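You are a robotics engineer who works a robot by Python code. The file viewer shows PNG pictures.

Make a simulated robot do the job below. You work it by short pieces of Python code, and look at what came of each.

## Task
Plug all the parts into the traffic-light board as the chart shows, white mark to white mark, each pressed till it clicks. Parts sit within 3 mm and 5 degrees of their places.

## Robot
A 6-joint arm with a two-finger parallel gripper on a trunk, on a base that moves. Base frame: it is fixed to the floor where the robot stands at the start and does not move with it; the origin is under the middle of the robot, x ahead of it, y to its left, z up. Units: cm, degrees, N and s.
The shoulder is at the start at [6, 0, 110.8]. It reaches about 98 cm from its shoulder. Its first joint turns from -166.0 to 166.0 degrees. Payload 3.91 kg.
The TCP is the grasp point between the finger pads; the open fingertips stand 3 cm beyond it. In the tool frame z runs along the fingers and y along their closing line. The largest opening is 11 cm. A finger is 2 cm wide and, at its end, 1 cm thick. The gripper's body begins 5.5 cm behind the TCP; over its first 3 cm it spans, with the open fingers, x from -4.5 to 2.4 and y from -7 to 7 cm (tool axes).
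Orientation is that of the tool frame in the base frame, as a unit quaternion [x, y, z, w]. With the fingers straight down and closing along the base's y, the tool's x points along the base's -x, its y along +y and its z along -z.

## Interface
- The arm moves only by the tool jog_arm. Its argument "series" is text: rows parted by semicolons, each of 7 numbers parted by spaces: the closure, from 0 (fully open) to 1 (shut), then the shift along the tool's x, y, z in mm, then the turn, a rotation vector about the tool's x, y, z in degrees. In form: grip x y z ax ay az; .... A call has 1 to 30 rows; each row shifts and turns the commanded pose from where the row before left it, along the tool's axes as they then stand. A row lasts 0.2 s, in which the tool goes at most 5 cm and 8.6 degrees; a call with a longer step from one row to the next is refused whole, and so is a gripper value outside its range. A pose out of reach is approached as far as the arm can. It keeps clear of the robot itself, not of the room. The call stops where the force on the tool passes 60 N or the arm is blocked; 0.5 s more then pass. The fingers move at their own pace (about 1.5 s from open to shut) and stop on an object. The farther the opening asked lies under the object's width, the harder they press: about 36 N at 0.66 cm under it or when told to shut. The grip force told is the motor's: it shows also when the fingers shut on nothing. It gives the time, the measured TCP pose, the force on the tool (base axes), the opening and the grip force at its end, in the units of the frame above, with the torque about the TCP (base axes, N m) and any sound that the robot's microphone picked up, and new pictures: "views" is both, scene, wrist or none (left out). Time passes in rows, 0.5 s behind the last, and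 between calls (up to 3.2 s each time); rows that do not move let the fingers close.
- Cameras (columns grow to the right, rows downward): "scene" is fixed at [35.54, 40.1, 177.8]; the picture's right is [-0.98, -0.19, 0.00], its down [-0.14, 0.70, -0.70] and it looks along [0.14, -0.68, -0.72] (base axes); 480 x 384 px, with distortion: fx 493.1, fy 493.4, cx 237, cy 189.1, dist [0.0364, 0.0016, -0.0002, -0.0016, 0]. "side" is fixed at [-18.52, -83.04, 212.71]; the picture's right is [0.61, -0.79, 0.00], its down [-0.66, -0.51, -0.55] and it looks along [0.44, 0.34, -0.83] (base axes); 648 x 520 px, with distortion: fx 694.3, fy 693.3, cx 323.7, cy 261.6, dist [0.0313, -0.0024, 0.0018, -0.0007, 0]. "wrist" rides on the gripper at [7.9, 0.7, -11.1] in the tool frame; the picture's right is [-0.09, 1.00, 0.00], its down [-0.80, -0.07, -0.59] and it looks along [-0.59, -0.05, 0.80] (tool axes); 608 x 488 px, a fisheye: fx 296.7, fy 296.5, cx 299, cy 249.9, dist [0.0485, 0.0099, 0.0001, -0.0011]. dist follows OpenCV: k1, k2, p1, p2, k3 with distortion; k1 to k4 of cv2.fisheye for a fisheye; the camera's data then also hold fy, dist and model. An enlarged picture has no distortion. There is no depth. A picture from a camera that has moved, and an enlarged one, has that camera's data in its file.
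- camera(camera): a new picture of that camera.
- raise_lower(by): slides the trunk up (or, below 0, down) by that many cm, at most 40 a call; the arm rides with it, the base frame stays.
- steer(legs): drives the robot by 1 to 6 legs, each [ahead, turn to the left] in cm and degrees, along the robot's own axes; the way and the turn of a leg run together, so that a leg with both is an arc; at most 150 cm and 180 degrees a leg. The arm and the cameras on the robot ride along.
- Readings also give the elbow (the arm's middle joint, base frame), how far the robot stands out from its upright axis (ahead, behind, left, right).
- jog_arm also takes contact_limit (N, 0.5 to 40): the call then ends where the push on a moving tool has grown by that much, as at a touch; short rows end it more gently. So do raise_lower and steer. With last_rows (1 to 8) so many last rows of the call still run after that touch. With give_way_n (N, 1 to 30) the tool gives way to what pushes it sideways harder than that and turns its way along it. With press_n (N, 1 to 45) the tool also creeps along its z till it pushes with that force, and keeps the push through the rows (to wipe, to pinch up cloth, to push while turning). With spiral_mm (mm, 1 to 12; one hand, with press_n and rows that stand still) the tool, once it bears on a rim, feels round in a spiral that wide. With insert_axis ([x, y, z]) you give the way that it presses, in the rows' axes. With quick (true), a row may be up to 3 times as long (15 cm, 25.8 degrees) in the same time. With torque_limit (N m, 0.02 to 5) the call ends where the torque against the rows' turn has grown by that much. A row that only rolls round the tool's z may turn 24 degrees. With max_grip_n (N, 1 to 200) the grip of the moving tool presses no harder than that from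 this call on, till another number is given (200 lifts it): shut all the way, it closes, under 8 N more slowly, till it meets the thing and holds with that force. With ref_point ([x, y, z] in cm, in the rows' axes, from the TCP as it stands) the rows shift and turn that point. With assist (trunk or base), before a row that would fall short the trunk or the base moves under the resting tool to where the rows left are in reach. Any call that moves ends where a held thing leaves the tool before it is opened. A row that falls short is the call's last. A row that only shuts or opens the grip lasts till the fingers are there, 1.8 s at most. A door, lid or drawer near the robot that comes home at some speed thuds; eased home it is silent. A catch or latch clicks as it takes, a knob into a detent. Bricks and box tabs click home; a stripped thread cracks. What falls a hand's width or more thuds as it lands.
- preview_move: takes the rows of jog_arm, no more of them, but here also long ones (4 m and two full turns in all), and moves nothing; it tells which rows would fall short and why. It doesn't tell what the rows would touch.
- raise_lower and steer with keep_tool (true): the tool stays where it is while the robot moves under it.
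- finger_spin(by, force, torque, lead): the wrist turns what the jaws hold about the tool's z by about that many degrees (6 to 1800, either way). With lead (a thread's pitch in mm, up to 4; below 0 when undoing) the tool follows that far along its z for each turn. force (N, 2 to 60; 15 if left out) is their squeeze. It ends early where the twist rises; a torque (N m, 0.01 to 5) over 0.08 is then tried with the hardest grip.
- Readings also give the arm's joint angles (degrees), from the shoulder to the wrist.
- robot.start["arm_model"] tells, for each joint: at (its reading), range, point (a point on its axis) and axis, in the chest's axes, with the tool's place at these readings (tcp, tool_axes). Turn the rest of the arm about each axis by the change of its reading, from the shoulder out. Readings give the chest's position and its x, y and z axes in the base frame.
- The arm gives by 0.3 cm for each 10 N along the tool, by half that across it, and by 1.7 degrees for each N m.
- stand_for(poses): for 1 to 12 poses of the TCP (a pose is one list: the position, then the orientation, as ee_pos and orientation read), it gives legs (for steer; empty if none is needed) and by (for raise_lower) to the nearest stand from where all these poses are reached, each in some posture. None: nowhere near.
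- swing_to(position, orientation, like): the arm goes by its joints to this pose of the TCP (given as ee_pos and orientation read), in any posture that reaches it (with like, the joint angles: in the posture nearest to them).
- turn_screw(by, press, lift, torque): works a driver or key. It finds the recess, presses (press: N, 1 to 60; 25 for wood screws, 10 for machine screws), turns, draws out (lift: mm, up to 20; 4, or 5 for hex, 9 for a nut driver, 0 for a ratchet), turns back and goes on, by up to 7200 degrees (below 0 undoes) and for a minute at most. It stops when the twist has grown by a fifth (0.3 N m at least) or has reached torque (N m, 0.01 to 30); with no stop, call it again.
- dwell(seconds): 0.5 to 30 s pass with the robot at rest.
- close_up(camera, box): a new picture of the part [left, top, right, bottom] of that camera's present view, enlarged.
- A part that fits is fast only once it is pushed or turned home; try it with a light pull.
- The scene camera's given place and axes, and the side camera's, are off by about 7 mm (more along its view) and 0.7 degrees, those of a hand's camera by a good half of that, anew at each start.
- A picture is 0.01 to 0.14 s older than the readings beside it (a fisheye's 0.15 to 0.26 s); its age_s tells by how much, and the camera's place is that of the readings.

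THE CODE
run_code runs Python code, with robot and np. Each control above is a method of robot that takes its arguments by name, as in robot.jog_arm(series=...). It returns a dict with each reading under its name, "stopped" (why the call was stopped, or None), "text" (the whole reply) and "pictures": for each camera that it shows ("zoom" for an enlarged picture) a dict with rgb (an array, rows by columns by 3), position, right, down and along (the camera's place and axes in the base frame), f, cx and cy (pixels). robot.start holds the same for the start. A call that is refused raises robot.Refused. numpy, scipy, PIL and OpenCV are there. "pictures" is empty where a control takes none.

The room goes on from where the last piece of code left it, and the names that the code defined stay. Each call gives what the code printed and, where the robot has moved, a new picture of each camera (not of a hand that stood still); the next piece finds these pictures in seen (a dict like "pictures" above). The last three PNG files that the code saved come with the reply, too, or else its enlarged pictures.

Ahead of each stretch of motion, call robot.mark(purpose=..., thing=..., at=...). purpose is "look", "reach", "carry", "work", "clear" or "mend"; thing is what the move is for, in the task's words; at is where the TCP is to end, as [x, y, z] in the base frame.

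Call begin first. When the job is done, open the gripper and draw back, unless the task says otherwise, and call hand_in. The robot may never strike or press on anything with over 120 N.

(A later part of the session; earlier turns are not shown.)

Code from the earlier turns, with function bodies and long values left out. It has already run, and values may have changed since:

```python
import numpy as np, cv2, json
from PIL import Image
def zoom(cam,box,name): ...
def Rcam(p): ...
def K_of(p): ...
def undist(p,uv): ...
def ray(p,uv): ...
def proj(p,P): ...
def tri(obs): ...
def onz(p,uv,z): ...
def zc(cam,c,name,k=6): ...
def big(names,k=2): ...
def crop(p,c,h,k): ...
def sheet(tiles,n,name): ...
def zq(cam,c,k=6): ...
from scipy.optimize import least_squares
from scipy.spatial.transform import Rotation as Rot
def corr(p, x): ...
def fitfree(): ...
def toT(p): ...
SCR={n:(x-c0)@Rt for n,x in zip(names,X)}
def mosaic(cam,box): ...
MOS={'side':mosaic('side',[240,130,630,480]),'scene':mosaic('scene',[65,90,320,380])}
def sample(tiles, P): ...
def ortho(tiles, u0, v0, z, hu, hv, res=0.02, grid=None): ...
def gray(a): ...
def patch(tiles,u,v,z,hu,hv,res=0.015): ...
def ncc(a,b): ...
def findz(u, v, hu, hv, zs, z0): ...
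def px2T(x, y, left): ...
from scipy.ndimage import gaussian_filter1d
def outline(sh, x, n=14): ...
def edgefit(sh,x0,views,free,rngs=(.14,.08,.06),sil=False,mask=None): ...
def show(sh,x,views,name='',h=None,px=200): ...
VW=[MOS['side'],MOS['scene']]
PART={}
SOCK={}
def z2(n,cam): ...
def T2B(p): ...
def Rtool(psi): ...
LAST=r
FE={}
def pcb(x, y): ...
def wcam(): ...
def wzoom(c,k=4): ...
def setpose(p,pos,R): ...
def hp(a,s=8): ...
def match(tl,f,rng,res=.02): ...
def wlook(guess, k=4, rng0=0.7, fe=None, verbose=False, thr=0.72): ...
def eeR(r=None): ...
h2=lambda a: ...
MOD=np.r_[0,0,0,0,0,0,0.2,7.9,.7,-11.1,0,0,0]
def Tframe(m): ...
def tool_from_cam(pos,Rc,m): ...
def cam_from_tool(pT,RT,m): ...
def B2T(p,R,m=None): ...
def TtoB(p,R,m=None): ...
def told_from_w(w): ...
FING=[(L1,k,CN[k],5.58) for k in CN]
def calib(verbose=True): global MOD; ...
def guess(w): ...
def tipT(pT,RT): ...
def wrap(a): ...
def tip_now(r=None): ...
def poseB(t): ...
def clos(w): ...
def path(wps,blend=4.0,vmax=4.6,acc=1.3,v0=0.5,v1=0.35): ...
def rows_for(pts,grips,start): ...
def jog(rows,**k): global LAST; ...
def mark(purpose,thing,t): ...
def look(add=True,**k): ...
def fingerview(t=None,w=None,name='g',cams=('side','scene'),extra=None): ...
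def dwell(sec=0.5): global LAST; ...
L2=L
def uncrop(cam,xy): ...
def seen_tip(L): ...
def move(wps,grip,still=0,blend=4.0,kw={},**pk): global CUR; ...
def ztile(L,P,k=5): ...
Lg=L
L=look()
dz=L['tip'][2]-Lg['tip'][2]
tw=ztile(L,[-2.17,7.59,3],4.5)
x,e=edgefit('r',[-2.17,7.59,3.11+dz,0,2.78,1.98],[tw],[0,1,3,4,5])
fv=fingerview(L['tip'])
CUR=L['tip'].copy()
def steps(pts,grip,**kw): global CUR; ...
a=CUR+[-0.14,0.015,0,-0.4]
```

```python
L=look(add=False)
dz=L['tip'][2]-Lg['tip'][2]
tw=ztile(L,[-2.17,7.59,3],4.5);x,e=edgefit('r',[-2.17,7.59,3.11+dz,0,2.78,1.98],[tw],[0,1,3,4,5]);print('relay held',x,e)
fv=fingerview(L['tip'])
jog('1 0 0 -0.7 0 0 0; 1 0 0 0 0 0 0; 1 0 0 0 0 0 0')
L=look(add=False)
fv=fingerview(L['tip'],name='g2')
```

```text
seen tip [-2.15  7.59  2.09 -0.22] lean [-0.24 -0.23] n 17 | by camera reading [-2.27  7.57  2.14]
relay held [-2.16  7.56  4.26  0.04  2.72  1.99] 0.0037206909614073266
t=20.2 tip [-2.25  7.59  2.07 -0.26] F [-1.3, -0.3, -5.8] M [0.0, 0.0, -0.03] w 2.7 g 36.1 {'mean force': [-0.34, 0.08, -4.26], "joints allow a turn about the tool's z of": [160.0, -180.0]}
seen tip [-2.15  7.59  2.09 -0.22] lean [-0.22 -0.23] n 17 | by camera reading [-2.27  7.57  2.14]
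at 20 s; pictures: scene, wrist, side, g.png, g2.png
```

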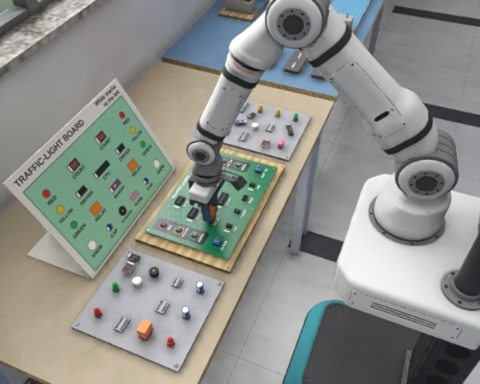

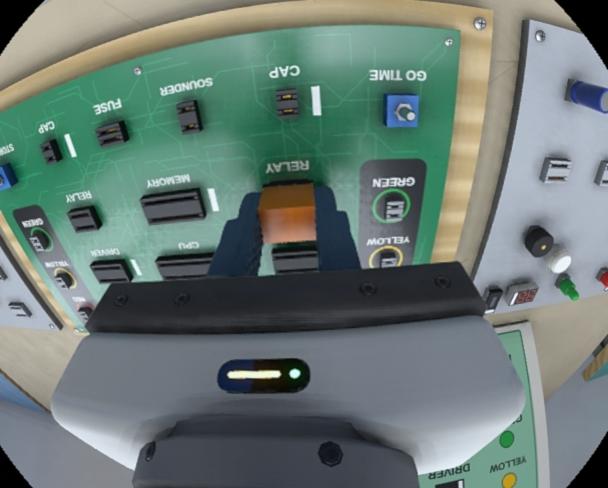

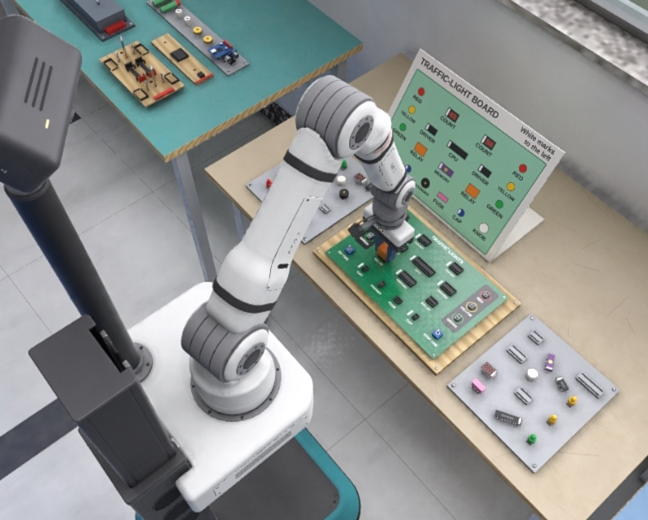

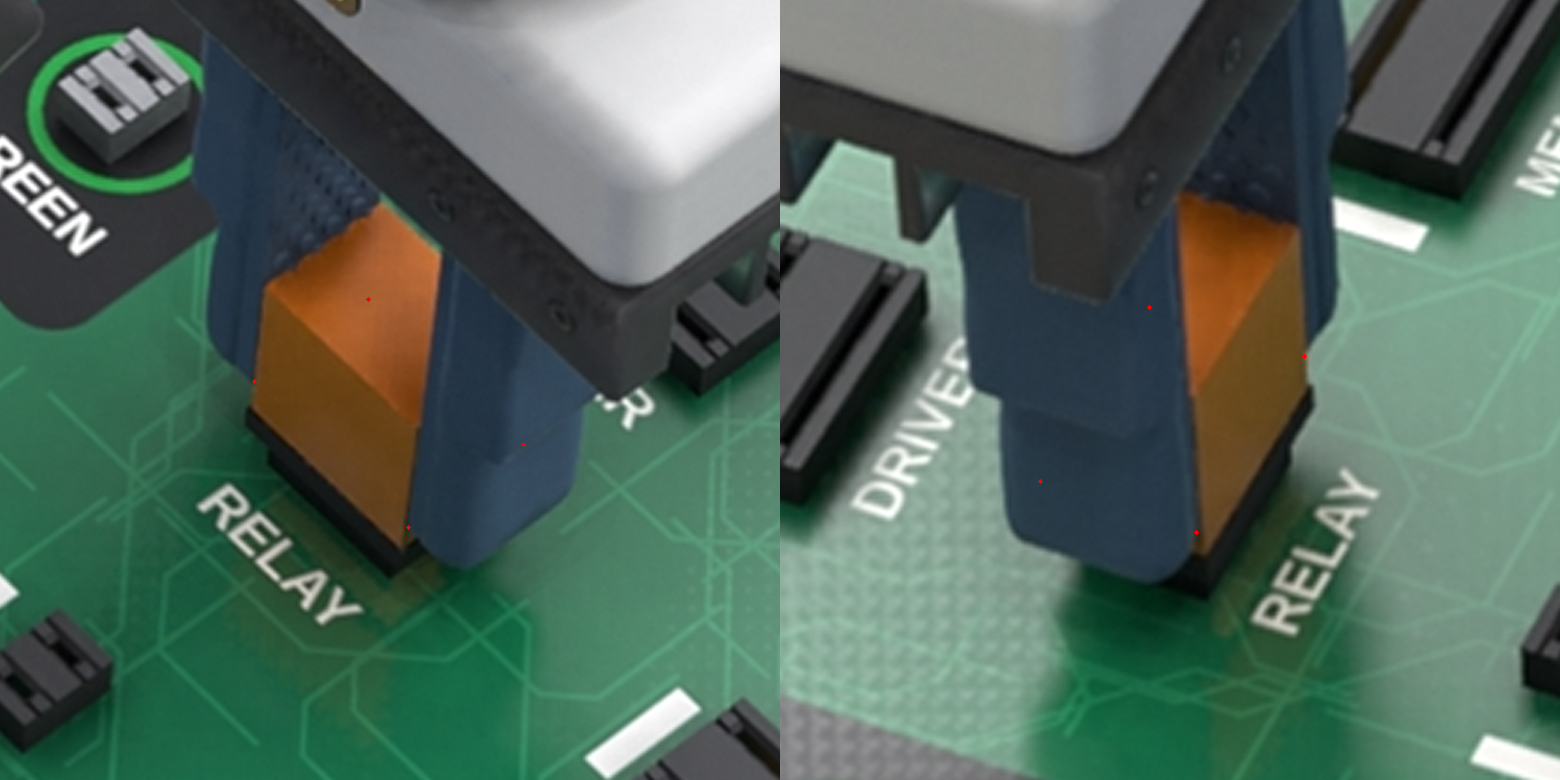

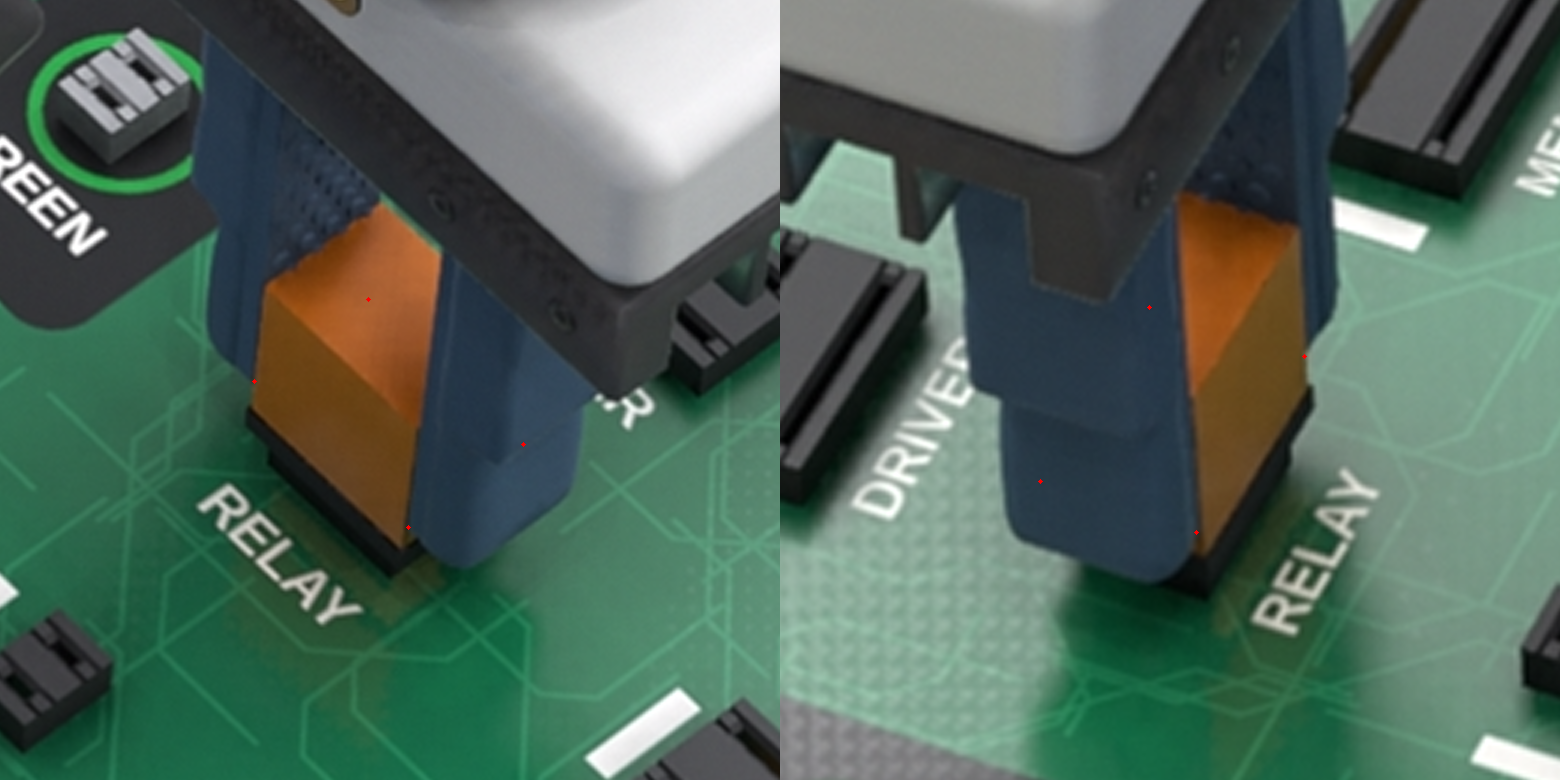

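```python
calib()
# things that stand about: name -> [u,v,top,yaw,L,W]
OB={}
for n,(sh,x) in PART.items(): OB[n]=list(x) if sh=='r' else [x[0],x[1],x[2],0,x[3],x[3]]
OB['driverA']=[9.9,25.2,.4,-89.8,2.85,1.55];OB['capA']=[-8.98,34.4,2.6,0,1.6,1.6];OB['capB']=[-8.98,27.41,2.6,0,1.6,1.6]
LED={'redA':(8.99,41.38),'greenA':(8.99,34.4),'redB':(-8.98,41.38),'yellowA':(3.0,-41.4),'yellowB':(-2.99,-41.4),'greenB':(-8.98,-41.4)}
for n,(u,v) in LED.items(): OB[n]=[u,v,2.6,0,1.5,1.5]
for n,f in FE.items():
    if n[0]=='h': OB[n]=[f[0],f[1],0,0,2*f[4],2.0]
SK={'countL':(8.0,5.0),'countR':(8.0,-5.0),'driverL':(2.82,7.59),'cpu':(2.82,0),'driverR':(2.82,-7.59),'relayL':(-2.17,7.58),'memory':(-2.17,0),'relayR':(-2.17,-7.59),
'capL':(-7.55,7.97),'sounder':(-7.54,2.59),'fuse':(-7.54,-2.59),'capR':(-7.55,-7.98),'redL':(8.01,13.96),'yellowL':(3.62,13.96),'greenL':(-.77,13.96),'redR':(8.01,-13.97),'yellowR':(3.62,-13.97),'greenR':(-.77,-13.97),'knobL':(-6.965,13.96),'knobR':(-6.965,-13.96)}
for n,(u,v) in SK.items(): OB['s_'+n]=[u,v,2.7,0,1.7,1.7] if n[:4]=='knob' else [u,v,1.19,0,SOCK[n][4],SOCK[n][5]]
OB['relayB']=[-2.17,7.58,4.26,0,2.8,2.0]
def clearance(pts,widths,skip=(),held=None):
    best=(9,None,None);pts=np.array(pts);n=len(pts);ti=np.linspace(0,n-1,4*n)
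    for t in ti:
        q=np.array([np.interp(t,range(n),pts[:,j]) for j in range(4)]);w=np.interp(t,range(n),widths)/2
        P=[(x,sg*(w+y),z) for sg in(1,-1) for x in np.linspace(-1,1,5) for y,z in((0,0),(.5,0),(1,0),(1.6,1.7),(1.7,3))]
        if held: P+=[(x,y,held[2]) for x in np.linspace(-held[0],held[0],7) for y in np.linspace(-held[1],held[1],3)]
        P=np.array(P)@Rot.from_euler('z',q[3],degrees=True).as_matrix().T+q[:3]
        for k,o in OB.items():
            if k in skip or np.hypot(o[0]-q[0],o[1]-q[1])>9: continue
            d=(P-[o[0],o[1],0])@Rot.from_euler('z',o[3],degrees=True).as_matrix()
            e=np.c_[np.abs(d[:,0])-o[5]/2,np.abs(d[:,1])-o[4]/2,d[:,2]-o[2]];c=(np.linalg.norm(np.maximum(e,0),axis=1)+np.minimum(e.max(1),0)).min()
            if c<best[0]: best=(round(float(c),2),k,np.round(q,1))
    return best
def arc(a,b,zt):
    # up, over (turning), down; the turn starts on the way up and ends on the way down
    a=np.array(a,float);b=np.array(b,float)
    return [a,np.array([a[0],a[1],zt,a[3]]),np.array([b[0],b[1],zt,b[3]]),b]
def approach(thing,name,tgt,wopen,hov,prev,wrel,zt=7.0,dry=False):
    global CUR
    h=np.array(tgt,float);h[2]=hov
    pts=path(arc(CUR,h,zt),blend=4.5)
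    up=np.argmax(pts[:,2]>min(zt-1.5,OB[prev][2]+.3));ws=[wrel if i<=up else wopen for i in range(len(pts))]
    c=clearance(np.r_[[CUR],pts,[tgt]],[wrel]+ws+[wopen],skip=(prev,name,'s_'+PLACED.get(prev,'')));print('clearance',c,'rows',len(pts))
    if dry: return
    assert c[0]>.2
    rows,_=rows_for(pts,[clos(w) for w in ws],poseB(CUR));rows+=['%.4f 0 0 0 0 0 0'%clos(wopen)]*2
    mark('clear',THING(prev),[CUR[0],CUR[1],pts[up][2],CUR[3]]);jog(['%.4f 0 0 0 0 0 0'%clos(wrel)])
    mark('reach',thing,tgt);CUR=pts[-1].copy()
    for i in range(0,len(rows),30): jog(rows[i:i+30])
    L=look();print('miss',L['tip']-CUR);CUR=L['tip'].copy();return L
def THING(n):
    for k,v in {'relay':'relay','count':'count display','driver':'driver chip','cpu':'CPU','memory':'memory chip','fuse':'fuse','cap':'capacitor','sounder':'sounder','knob':'knob','red':'red LED','green':'green LED','yellow':'yellow LED'}.items():
        if n.startswith(k): return v
PLACED={'relayB':'relayL'}
CUR=L['tip'].copy()+[0,0,.12,0]
tgt=[9.32,28.57,0.05,-87.3]
L=approach('count display','countA',tgt,2.9,1.8,'relayB',3.6)
tw=ztile(L,[9.32,28.57,1],4);x,e=edgefit('r',PART['countA'][1],[tw],[0,1,3,4,5]);print('count',x,e)
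Image.fromarray(cv2.resize(tw['rgb'],None,fx=1.5,fy=1.5,interpolation=cv2.INTER_CUBIC)).save('g_w.png')
```

```text
model [  0.24   0.09  -0.01   0.12  -0.02  -0.13   0.18   7.77   1.13 -11.84   0.09   0.25  -0.03]
[[-0.02  0.02  0.05  0.07  0.01 -0.02  0.02 -0.06 -0.04  0.04  0.1  -0.01]
 [ 0.01  0.09 -0.01 -0.03 -0.08 -0.08 -0.08 -0.08 -0.04 -0.14  0.07  0.01]
 [ 0.09  0.07 -0.03 -0.06 -0.1   0.01 -0.01 -0.02  0.1   0.06  0.03 -0.06]]
clearance (0.86, 'knobA', array([  9.3,  28.6,   0. , -87.3])) rows 16
t=21.2 tip [-2.11  7.62  2.11 -0.05] F [-0.3, -0.3, 0.2] M [-0.02, 0.01, 0.02] w 3.58 g 0.0 {'mean force': [-0.3, 0.15, 0.14], "joints allow a turn about the tool's z of": [160.0, -180.0]}
t=24.9 tip [  9.25  28.6    1.73 -86.78] F [-0.4, 0.5, -0.6] M [0.02, -0.03, -0.02] w 2.88 g 0.1 {'mean force': [-0.12, -0.16, -0.18], "joints allow a turn about the tool's z of": [50.0, -280.0]}
seen tip [  9.13  28.6    1.84 -87.02] lean [ 0.13 -0.06] n 1 | by camera reading [ 9.13 28.6   1.84]
miss [-0.19  0.03  0.04  0.28]
count [ 9.3  28.68  0.71  2.85  2.87  1.87] 0.0006476754181093851
at 25 s; pictures: scene, wrist, side, g_w.png
```

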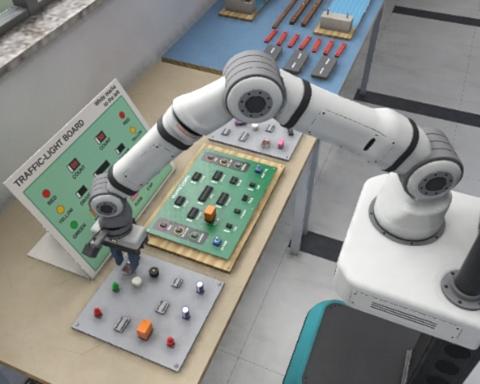

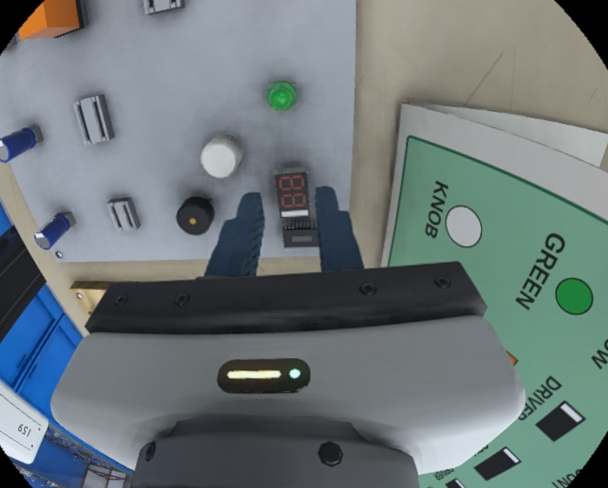

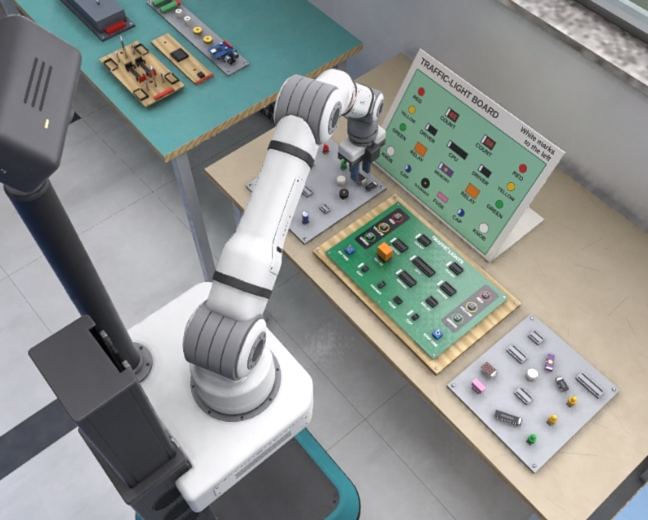

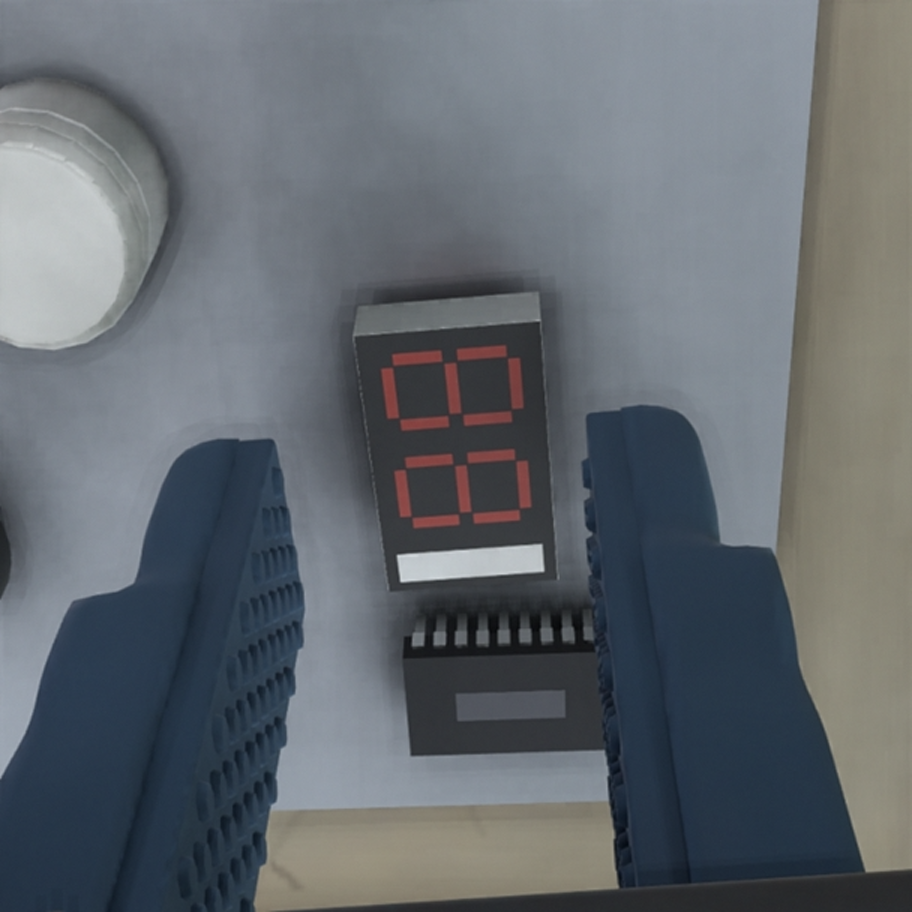

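```python
# straight edges (top rims of trays, holders and sockets) as extra features: measured once in the fixed cameras
TRAY={}
for n,v in (('A',34.4),('B',-34.4)):
    x,e=edgefit('r',[0,v,-.6,0,22.7,25.7],VW,[0,1,4,5],sil=2,rngs=(.25,.1,.06));TRAY[n]=x;print(x,e)
HOLD={}
for n in [k for k in FE if k[0]=='h']:
    f=FE[n];x,e=edgefit('r',[f[0],f[1],0,0,2*f[4]-.06,1.97],VW,[0,1,4,5],sil=2,rngs=(.08,.05));HOLD[n]=x;print(n,x,e)
for n in ['sounder']: print(findz(3.0,27.4,.35,.35,np.arange(1.1,1.35,.005),1.2))
g=guess(L['w'])
for n in ['hA1','hA2','TL_c','TL_d','B_b']:
    uv=proj(g,FE[n][:3])[0];t=setpose(wzoom(uv,4),g['position'],Rcam(g));print(n,uv,match([t],FE[n],.7))
T=[]
for n in ['hA1','hA2']:
    uv=proj(g,FE[n][:3])[0];t=setpose(wzoom(uv,4),g['position'],Rcam(g));x,e=edgefit('r',HOLD[n],[t],[0,1],rngs=(.15,.06));print(x,e);T.append(show('r',x,[t,MOS['side']],n,px=300))
sheet(T,2,'o1')
```

```text
[-0.01 34.38 -0.6   0.   22.88 25.91] 0.007576443026982372
[ -0.02 -34.37  -0.6    0.    22.87  25.92] 0.004972983902103323
hA1 [ 3.03 41.36  0.    0.    3.41  2.04] 0.010261770891965937
hA2 [-3.06 34.39  0.    0.    2.89  1.85] 0.007269994348902298
hB1 [  8.99 -27.43   0.     0.     2.88   2.04] 0.005879245538849531
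hB2 [  9.   -41.39   0.     0.     5.69   2.04] 0.008465517379651288
hB3 [  3.01 -27.43   0.     0.     4.17   2.04] 0.006381060438605956
hB4 [ -2.97 -34.4    0.     0.     3.39   2.05] 0.006424230774676687
(1.24, 0.98)
hA1 [159.52 -19.73] (array([ 3.01, 41.45, -0.01]), 0.2343115359544754)
hA2 [ 91.06 122.22] (array([-2.99, 34.46, -0.01]), 0.8370283842086792)
TL_c [ 57.98 256.96] (array([-12.01,  23.96,  -0.4 ]), 0.6918957233428955)
TL_d [334.9 248.7] (array([11.85, 23.37, -0.4 ]), 0.43778181076049805)
B_b [ 78.67 298.47] (array([-12.01,  19.18,  -0.  ]), 0.7243140339851379)
[ 2.98 41.48  0.    0.    3.41  2.04] 0.0013227835407789712
[-3.11 34.48  0.    0.    2.89  1.85] 0.014558717447434422
at 25 s; pictures: o1.png
```

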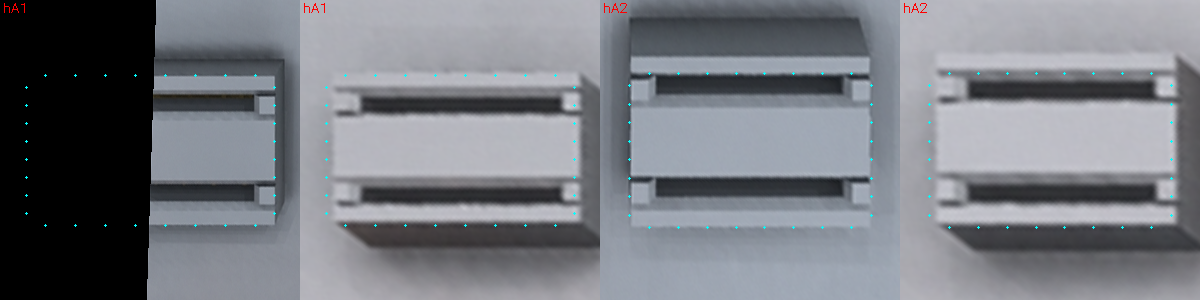

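```python
def patch(tiles,u,v,z,hu,hv,res=0.015,yaw=0):
    A,B=np.meshgrid(np.arange(hu,-hu-1e-6,-res),np.arange(hv,-hv-1e-6,-res),indexing='ij');c,s_=np.cos(np.radians(yaw)),np.sin(np.radians(yaw))
    return sample(tiles,np.stack([u+c*A-s_*B,v+s_*A+c*B,np.full_like(A,z)],-1))
def match(tl,f,rng,res=.02):
    u,v,z,hu,hv=f[:5];yw=f[5] if len(f)>5 else 0;n=int(rng/res)
    b=gray(patch(tl,u,v,z,hu+n*res,hv+n*res,res,yw));best=(None,0)
    for cam in ('side',):
        a=gray(patch(MOS[cam],u,v,z,hu,hv,res,yw))
        m=cv2.matchTemplate(cv2.GaussianBlur(b,(0,0),1.3),cv2.GaussianBlur(a,(0,0),.8),cv2.TM_CCOEFF_NORMED)
        i,j=np.unravel_index(m.argmax(),m.shape)
        if not(0<i<m.shape[0]-1 and 0<j<m.shape[1]-1): continue
        di=.5*(m[i-1,j]-m[i+1,j])/(m[i-1,j]-2*m[i,j]+m[i+1,j]);dj=.5*(m[i,j-1]-m[i,j+1])/(m[i,j-1]-2*m[i,j]+m[i,j+1])
        A,B=-(i+di-n)*res,-(j+dj-n)*res;c,s_=np.cos(np.radians(yw)),np.sin(np.radians(yw))
        if m[i,j]>best[1]: best=np.array([u+c*A-s_*B,v+s_*A+c*B,z]),float(m[i,j])
    return best
FP={'countA':(9.32,28.57,.705,.85,1.35,2.7),'countB':(-4.45,-26.28,.7,.85,1.35,.7),'driverA':(9.9,25.2,.4,.66,1.36,-89.8),'driverB':(4.6,-37.82,.4,.66,1.36,-20.5),'memory':(6.55,-33.04,.4,.66,1.7,120.8),'cpu':(-9.06,-35.43,.4,.66,2.45,-150.8),
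'sounder':(3.0,27.4,1.24,.5,.5),'capA':(-8.98,34.4,2.62,.7,.7),'capB':(-8.98,27.41,2.62,.7,.7)}
def wlook(guess,k=4,rng0=.45,verbose=False,skip=()):
    fe={**FE,**{n:f for n,f in FP.items() if n not in PLACED and n not in skip}}
    w=wcam();g=guess(w)
    p2,R2=cam_from_tool(*B2T(*eeR()),MOD);p0=(g['position']+p2)/2;R0=Rcam(g);R0=Rot.from_rotvec(Rot.from_matrix(R2@R0.T).as_rotvec()/2).as_matrix()@R0
    P=np.array([f[:3] for f in fe.values()]);uv=proj(g,P);c=(P-g['position'])@Rcam(g).T
    vis=[(n,p) for n,p,cc in zip(fe,uv,c) if cc[2]>3 and 20<p[0]<590 and 15<p[1]<(300 if p[0]<85 or p[0]>490 else 275) and np.linalg.norm(cc)<60 and cc[2]/np.linalg.norm(cc)>.55]
    tiles=[];h=608/k/2
    for n,p in vis:
        if not any(np.abs(p-c_).max()<h-40 for c_,_ in tiles): tiles.append((p,wzoom(p,k)))
    pos,R=p0.copy(),R0.copy();C=[]
    for rng in (rng0,.12):
        tl=[setpose(t,pos,R) for _,t in tiles];C=[]
        for n,p in vis:
            Q,sc=match(tl,fe[n],rng)
            if sc>(.66 if n in SCR else .75):
                d=(Q-pos)@R.T;C.append((n,np.array(fe[n][:3]),d/np.linalg.norm(d),sc))
        if len(C)<1: e=[];break
        PP=np.array([c[1] for c in C]);D=np.array([c[2] for c in C]);sg=np.array([.02 if c[0][0]!='t' else .012 for c in C])[:,None]
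        def f(x):
            R2=Rot.from_rotvec(x[3:]).as_matrix().T@R0;d=(PP-p0-x[:3])@R2.T;L=np.linalg.norm(d,axis=1,keepdims=True)
            return np.r_[((d/L-D)*L/sg).ravel(),x[:3]/.1,np.degrees(x[3:])/.15]
        so=least_squares(f,np.zeros(6),loss='soft_l1',f_scale=1.5);pos=p0+so.x[:3];R=Rot.from_rotvec(so.x[3:]).as_matrix().T@R0
        e=np.linalg.norm(so.fun[:-6].reshape(-1,3)*sg,axis=1)
    if verbose or len(C)<5: print([(c[0],round(c[3],2),round(float(x),3)) for c,x in zip(C,e)])
    C=[c for c,x in zip(C,e) if x<.06]
    return dict(w=w,pos=pos,R=R,C=C,ee=np.array(LAST['ee_pos']),q=np.array(LAST['orientation']))
L=look(verbose=True,add=False)
tw=ztile(L,[9.32,28.57,1],4);x,e=edgefit('r',PART['countA'][1],[tw],[0,1,3,4,5]);print('count',x,e)
# body thickness: the end face that looks at the camera
o=L['pos'];vv=x[1]+x[4]/2;zs=np.arange(.9,-.7,-.01)
prof=gray(sample(tw,np.stack([np.stack([np.full_like(zs,x[0]+du-.07),np.full_like(zs,vv),zs],-1) for du in np.linspace(-.5,.5,11)]))).mean(0)
print([(round(z,2),int(p)) for z,p in zip(zs[::4],prof[::4])])
```

```text
[('B_b', 0.7, 0.002), ('hA2', 0.85, 0.018), ('countA', 0.99, 0.015), ('sounder', 0.99, 0.018)]
seen tip [  9.16  28.54   1.89 -86.98] lean [ 0.17 -0.15] n 4 | by camera reading [ 9.13 28.6   1.84]
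count [ 9.33 28.59  0.71  2.85  2.88  1.87] 0.0002544359773073016
[(np.float64(0.9), 55), (np.float64(0.86), 55), (np.float64(0.82), 54), (np.float64(0.78), 57), (np.float64(0.74), 72), (np.float64(0.7), 92), (np.float64(0.66), 110), (np.float64(0.62), 118), (np.float64(0.58), 117), (np.float64(0.54), 116), (np.float64(0.5), 115), (np.float64(0.46), 115), (np.float64(0.42), 115), (np.float64(0.38), 114), (np.float64(0.34), 113), (np.float64(0.3), 113), (np.float64(0.26), 113), (np.float64(0.22), 113), (np.float64(0.18), 112), (np.float64(0.14), 111), (np.float64(0.1), 110), (np.float64(0.06), 109), (np.float64(0.02), 110), (np.float64(-0.02), 109), (np.float64(-0.06), 101), (np.float64(-0.1), 85), (np.float64(-0.14), 67), (np.float64(-0.18), 51), (np.float64(-0.22), 44), (np.float64(-0.26), 46), (np.float64(-0.3), 49), (np.float64(-0.34), 51), (np.float64(-0.38), 54), (np.float64(-0.42), 56), (np.float64(-0.46), 59), (np.float64(-0.5), 62), (np.float64(-0.54), 67), (np.float64(-0.58), 71), (np.float64(-0.62), 75), (np.float64(-0.66), 79)]
at 25 s; pictures: 248_zoom.png, 249_zoom.png, 250_zoom.png
```

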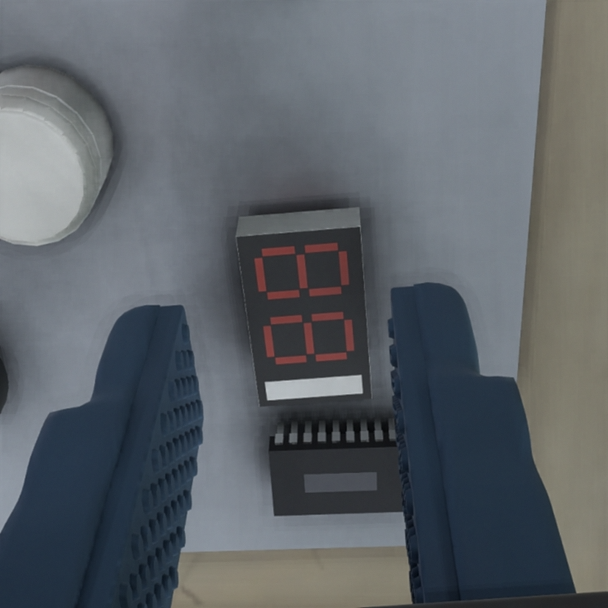

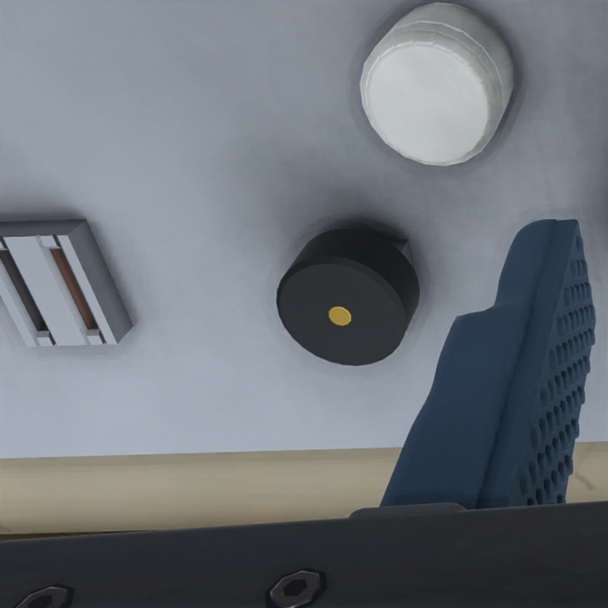

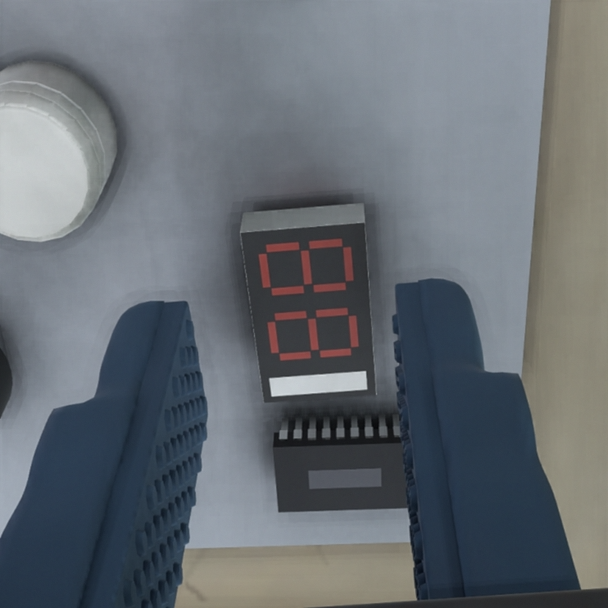

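```python
def grasp(tgt,wopen):
    global CUR
    pts=path([CUR,[tgt[0],tgt[1],CUR[2]-(CUR[2]-tgt[2])*.45,tgt[3]],tgt],blend=1,acc=.5,v0=.4,v1=.15)
    rows,_=rows_for(pts,clos(wopen),poseB(CUR));CUR=np.array(tgt,float)
    jog(rows+['%.4f 0 0 0 0 0 0'%clos(wopen),'1 0 0 0 0 0 0','1 0 0 0 0 0 0'])
def heldfit(name,L,top,psi_rel,save=None):
    # top: height of the part's top over the fingertips; psi_rel: part yaw minus hand yaw
    t=L['tip'];sh,x0=SHAPE[name];P=np.array([t[0],t[1],t[2]+top]);tw=ztile(L,P,4)
    RT=Rot.from_euler('z',t[3],degrees=True).as_matrix();ax=RT[:,0]
    x=np.array(x0,float);x[:3]=P
    if sh=='r': x[3]=t[3]+psi_rel
    x,e=edgefit(sh,x,[tw],[0,1,3] if sh=='r' else [0,1],rngs=(.22,.1,.05),mask=lambda ti,P_,N:np.where(np.abs(N@ax)>.6,1,.3))
    d=(x[:3]-P)@RT;s_='held: outline at %s, off the pads by %s'%(x,d[:2])
    if name in FP:
        f=FP[name];n=12;res=.02;a=gray(patch(MOS['side'],*f[:3],f[3]-.1,f[4]-.05,res,f[5] if len(f)>5 else 0))
        yw=(t[3]+psi_rel+(f[5]-PHI[name] if len(f)>5 else 0))
        b=gray(patch(tw,x[0],x[1],x[2],f[3]-.1+n*res,f[4]-.05+n*res,res,yw));m=cv2.matchTemplate(cv2.GaussianBlur(b,(0,0),1.3),cv2.GaussianBlur(a,(0,0),.8),cv2.TM_CCOEFF_NORMED)
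        m2=cv2.resize(m,None,fx=5,fy=5,interpolation=cv2.INTER_CUBIC);i,j=(np.array(np.unravel_index(m2.argmax(),m2.shape))-2)/5
        Q=x[:3]+Rot.from_euler('z',yw,degrees=True).apply([-(i-n)*res,-(j-n)*res,0]);s_+=' | print %s ncc %.2f'%(((Q-P)@RT)[:2],m.max())
    print(s_)
    if save:
        a=cv2.resize(tw['rgb'],None,fx=1.25,fy=1.25,interpolation=cv2.INTER_CUBIC)
        for q in proj(tw,outline(sh,x,6)[0]): cv2.circle(a,(int(round(q[0]*1.25+.12)),int(round(q[1]*1.25+.12))),1,(0,255,255),-1)
        Image.fromarray(a).save(save+'.png')
    return x,d
SHAPE={n:(sh,x.copy()) for n,(sh,x) in PART.items()}
SHAPE['countA'][1][4:]=SHAPE['countB'][1][4:]=(2.87,1.86)
PHI={'countA':182.8,'countB':180.7,'driverA':-89.8,'driverB':-20.5,'memory':120.8,'cpu':-150.8}
def carry(name,sock,psi,zseat,held,hov=1.0,zt=7.0):
    global CUR
    h=np.array([*SK[sock],zseat+hov,psi]);pts=path(arc(CUR,h,zt),blend=4.5,v0=.3)
    c=clearance(np.r_[[CUR],pts],[LAST['gripper_width']]*(len(pts)+1),skip=(name,'s_'+sock),held=held);print('clearance',c,'rows',len(pts));assert c[0]>.15
    rows,_=rows_for(pts,1.0,poseB(CUR));rows+=['1 0 0 0 0 0 0']*2
    mark('carry',THING(name),[h[0],h[1],zseat,psi]);CUR=pts[-1].copy()
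    for i in range(0,len(rows),30): jog(rows[i:i+30])
    L=look(skip=(name,));print('miss',L['tip']-CUR);CUR=L['tip'].copy();return L
CUR=L['tip'].copy()
grasp([9.33,28.58,0.08,-87.2],2.9)
Lg=look(add=False);top=.705-Lg['tip'][2]
x,d=heldfit('countA',Lg,top,270,save='g0')
```

```text
t=26.9 tip [  9.49  28.67  -0.01 -87.36] F [-0.6, -0.4, 1.5] M [-0.02, 0.01, 0.0] w 1.79 g 36.0 {'mean force': [-0.15, -0.26, 0.13], "joints allow a turn about the tool's z of": [50.0, -280.0]}
[('hA2', 0.84, 0.016), ('countA', 0.97, 0.024), ('sounder', 0.99, 0.033)]
seen tip [  9.36  28.62   0.01 -87.45] lean [ 0.07 -0.14] n 3 | by camera reading [ 9.35 28.52 -0.  ]
held: outline at [  9.32  28.58   0.7  182.54   2.87   1.86], off the pads by [ 0.03 -0.04] | print [ 0.05 -0.01] ncc 0.97
at 27 s; pictures: scene, wrist, side, g0.png
```

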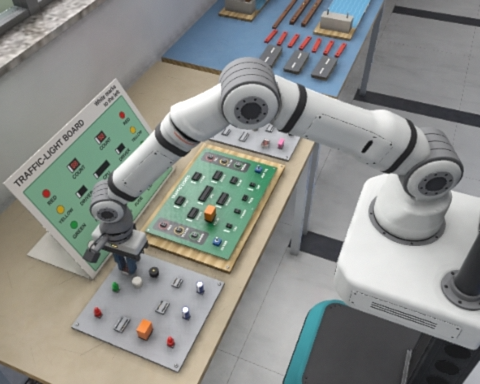

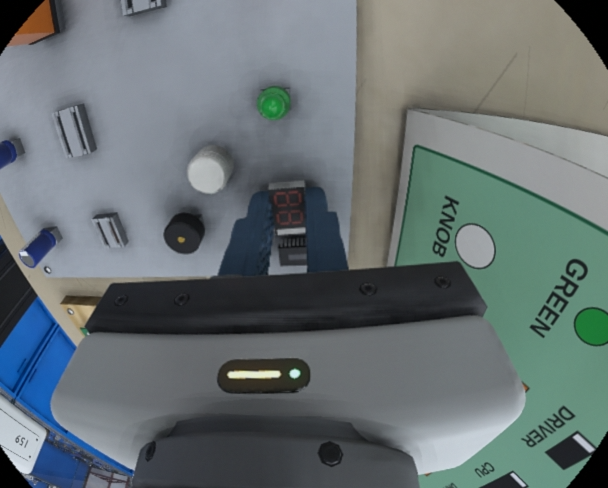

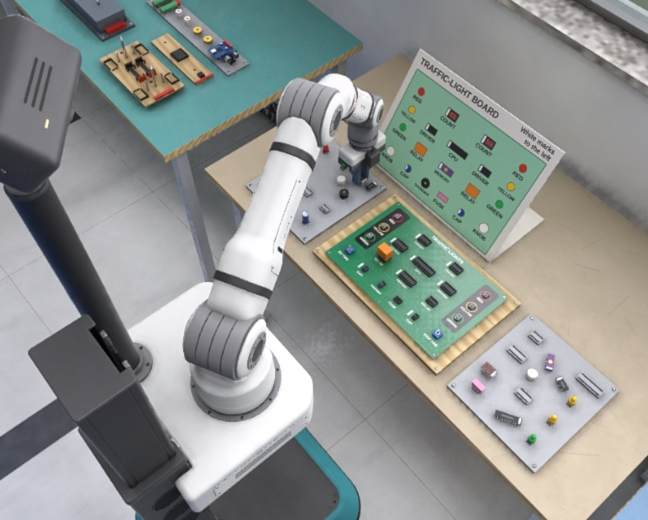

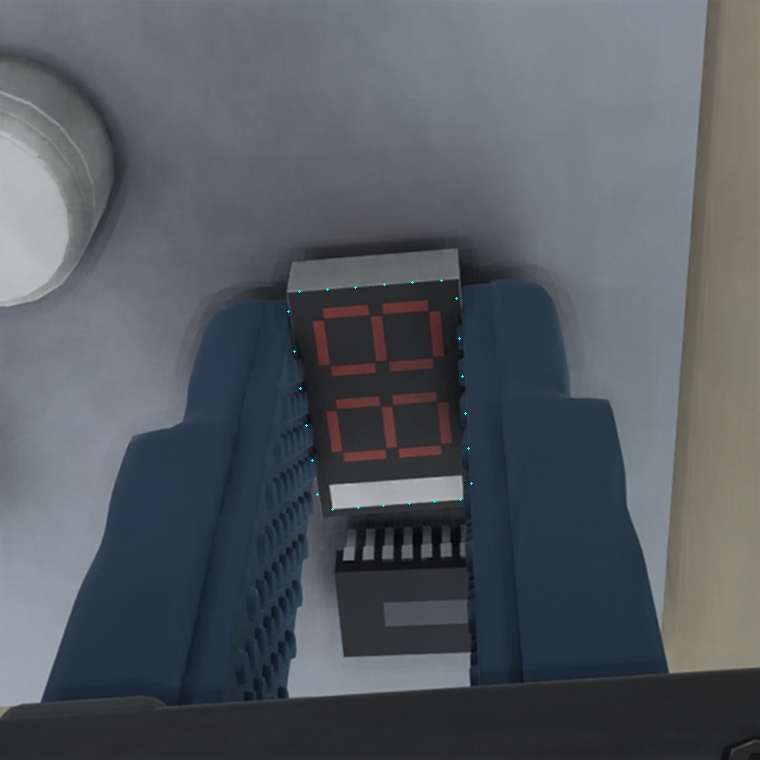

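```python
def heldfit(name,L,top,psi_rel,save=None):
    t=L['tip'];sh,x0=SHAPE[name];P=np.array([t[0],t[1],t[2]+top]);tw=ztile(L,P,4)
    RT=Rot.from_euler('z',t[3],degrees=True).as_matrix();ax=RT[:,0]
    x=np.array(x0,float);x[:3]=P
    if sh=='r': x[3]=t[3]+psi_rel
    if name in FP:
        f=FP[name];n=12;res=.02;fy=f[5] if len(f)>5 else 0;a=gray(patch(MOS['side'],*f[:3],f[3]-.1,f[4]-.05,res,fy));B=[]
        for dy in ((-1.5,-.75,0,.75,1.5) if sh=='r' else (0,)):
            yw=t[3]+psi_rel+fy-PHI.get(name,0)+dy
            b=gray(patch(tw,*P,f[3]-.1+n*res,f[4]-.05+n*res,res,yw));m=cv2.matchTemplate(cv2.GaussianBlur(b,(0,0),1.3),cv2.GaussianBlur(a,(0,0),.8),cv2.TM_CCOEFF_NORMED)
            m2=cv2.resize(m,None,fx=5,fy=5,interpolation=cv2.INTER_CUBIC);i,j=(np.array(np.unravel_index(m2.argmax(),m2.shape))-2)/5
            B.append((m2.max(),dy,P+Rot.from_euler('z',yw,degrees=True).apply([-(i-n)*res,-(j-n)*res,0])))
        sc,dy,Q=max(B,key=lambda b:b[0]);x[:3]=Q;how='print ncc %.2f dyaw %.1f'%(sc,dy)
    else:
        x,e=edgefit(sh,x,[tw],[0,1,3] if sh=='r' else [0,1],rngs=(.18,.08,.05),mask=lambda ti,P_,N:np.where(np.abs(N@ax)>.6,1,.3));how='outline %.3f'%e
    d=(x[:3]-P)@RT;print('held at',x,'off the pads by',d[:2],how)
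    if save:
        a=cv2.resize(tw['rgb'],None,fx=1.25,fy=1.25,interpolation=cv2.INTER_CUBIC)
        for q in proj(tw,outline(sh,x,6)[0]): cv2.circle(a,(int(round(q[0]*1.25+.12)),int(round(q[1]*1.25+.12))),1,(0,255,255),-1)
        Image.fromarray(a).save(save+'.png')
    return x,d
CUR=np.array([9.34,28.6,0.02,-87.4]);top=.685;zseat=1.15+.8-top
L=carry('countA','countL',90,zseat,(1.45,.95,-.62),hov=1.05)
x,d=heldfit('countA',L,top,270,save='g0');fv=fingerview(L['tip'])
```

```text
clearance (1.02, 'knobA', array([  9.3,  28.6,   0. , -87.4])) rows 27
t=32.8 tip [ 8.09  5.13  2.33 89.96] F [0.3, -0.5, 0.1] M [-0.03, 0.01, 0.01] w 1.79 g 36.2 {'mean force': [0.06, -0.1, -0.02], "joints allow a turn about the tool's z of": [250.0, -80.0]}
seen tip [ 8.01  5.09  2.31 89.89] lean [ 0.11 -0.39] n 10 | by camera reading [8.12 4.88 2.36]
miss [ 0.01  0.09 -0.   -0.11]
held at [  8.02   5.15   3.   359.89   2.87   1.86] off the pads by [ 0.06 -0.01] print ncc 0.97 dyaw 0.0
at 33 s; pictures: scene, wrist, side, g0.png, g.png
```

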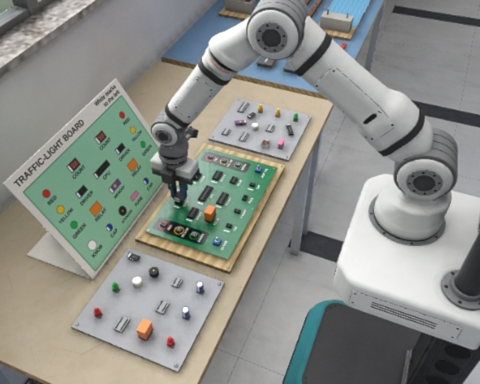

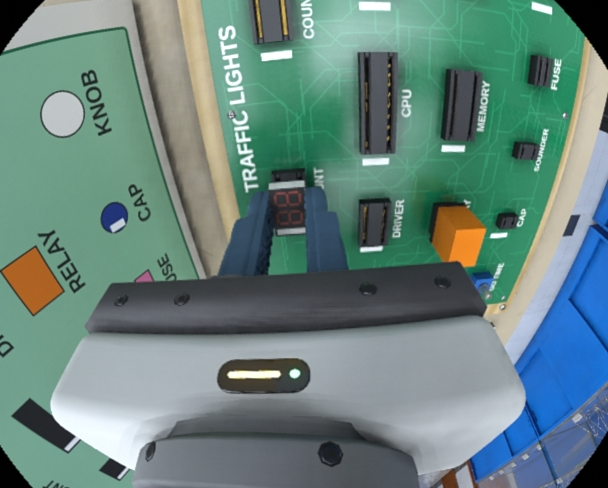

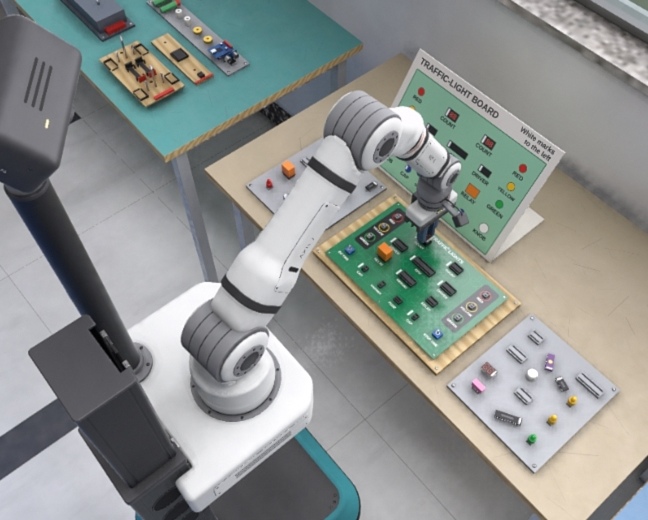

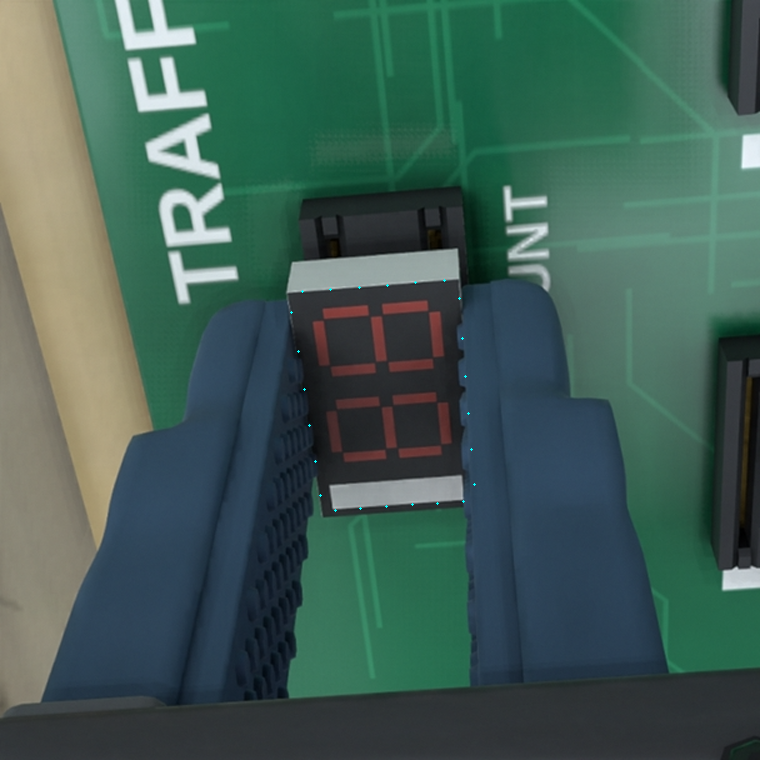

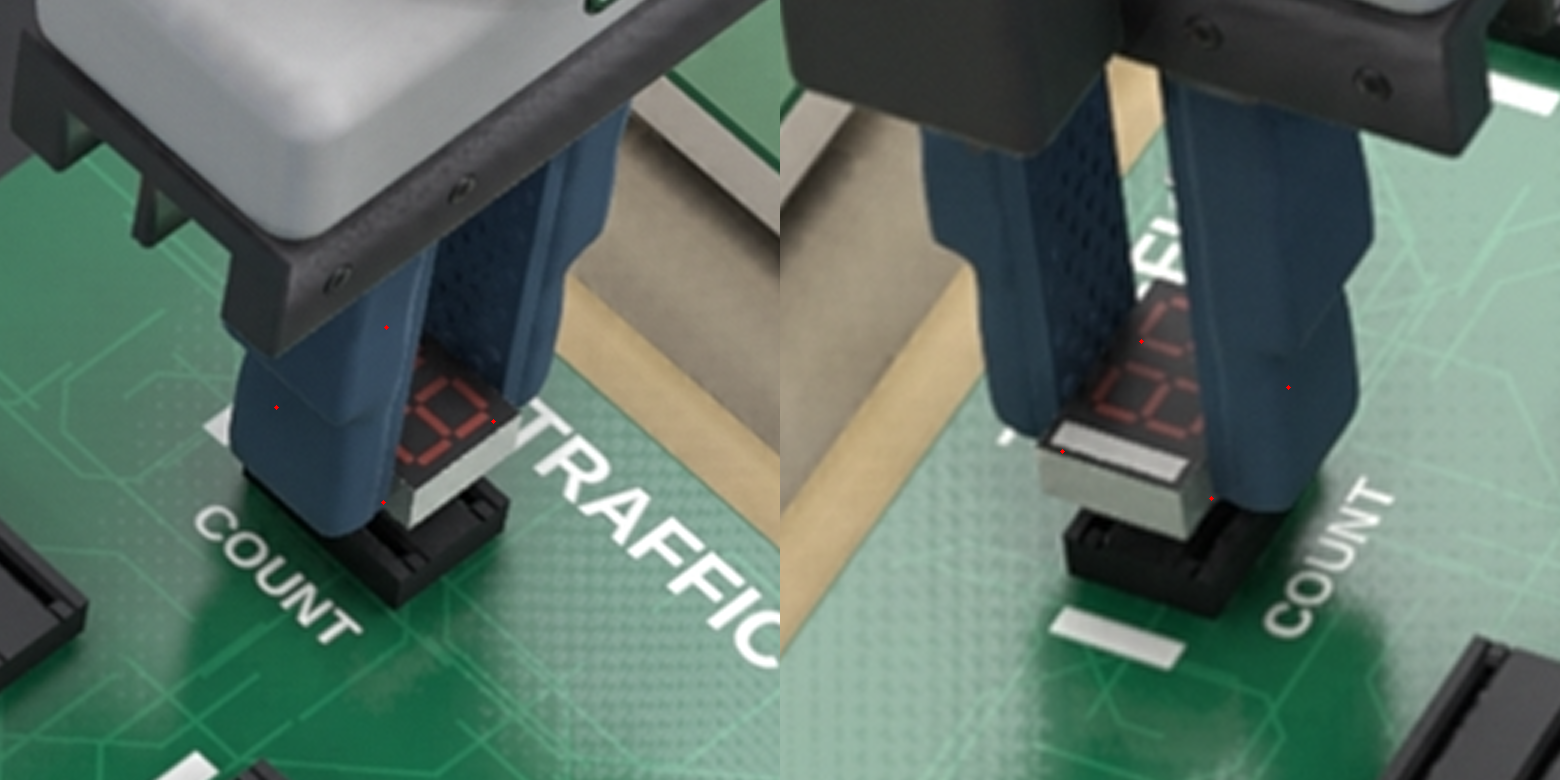

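```python
T=[]
for n in ['countA','countB','driverA','driverB','memory','cpu']:
    f=FP[n];row=[]
    for cam in MOS:
        a=patch(MOS[cam],*f[:3],1.2,2.9,.0075,PHI[n]).clip(0,255).astype(np.uint8).copy()
        a=(255*(a/255)**.6).astype(np.uint8)
        for k in np.arange(-2.5,2.6,.5):
            xx=int(round((2.9-k)/.0075));cv2.line(a,(xx,0),(xx,25),(255,0,0));cv2.putText(a,'%g'%k,(xx+2,14),0,.4,(255,0,0));cv2.line(a,(xx,155),(xx,165),(255,0,0))
        row.append(a[30:-30] if 0 else a)
    T.append(np.hstack(row))
Image.fromarray(np.vstack(T[:3])).save('o1.png');Image.fromarray(np.vstack(T[3:])).save('o2.png')
tw=ztile(L,x[:3],4);vs=np.arange(-1.7,1.7,.005)
pr=gray(sample(tw,np.stack([np.stack([np.full_like(vs,x[0]+du),x[1]+vs,np.full_like(vs,x[2])],-1) for du in np.linspace(-.3,.3,7)]))).mean(0)
g=np.abs(gaussian_filter1d(pr,2,order=1));from scipy.signal import find_peaks
print([(round(float(vs[i]),3),round(float(g[i]),1)) for i in find_peaks(g,height=1.0)[0]])
```

```text
[(-1.465, 1.1), (-1.43, 18.0), (-1.215, 5.1), (-1.09, 4.6), (-0.495, 3.9), (-0.375, 3.7), (-0.07, 3.3), (0.05, 3.2), (0.645, 3.7), (0.765, 3.4), (1.075, 15.4), (1.425, 15.9), (1.53, 3.6)]
at 33 s; pictures: o1.png, o2.png
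```

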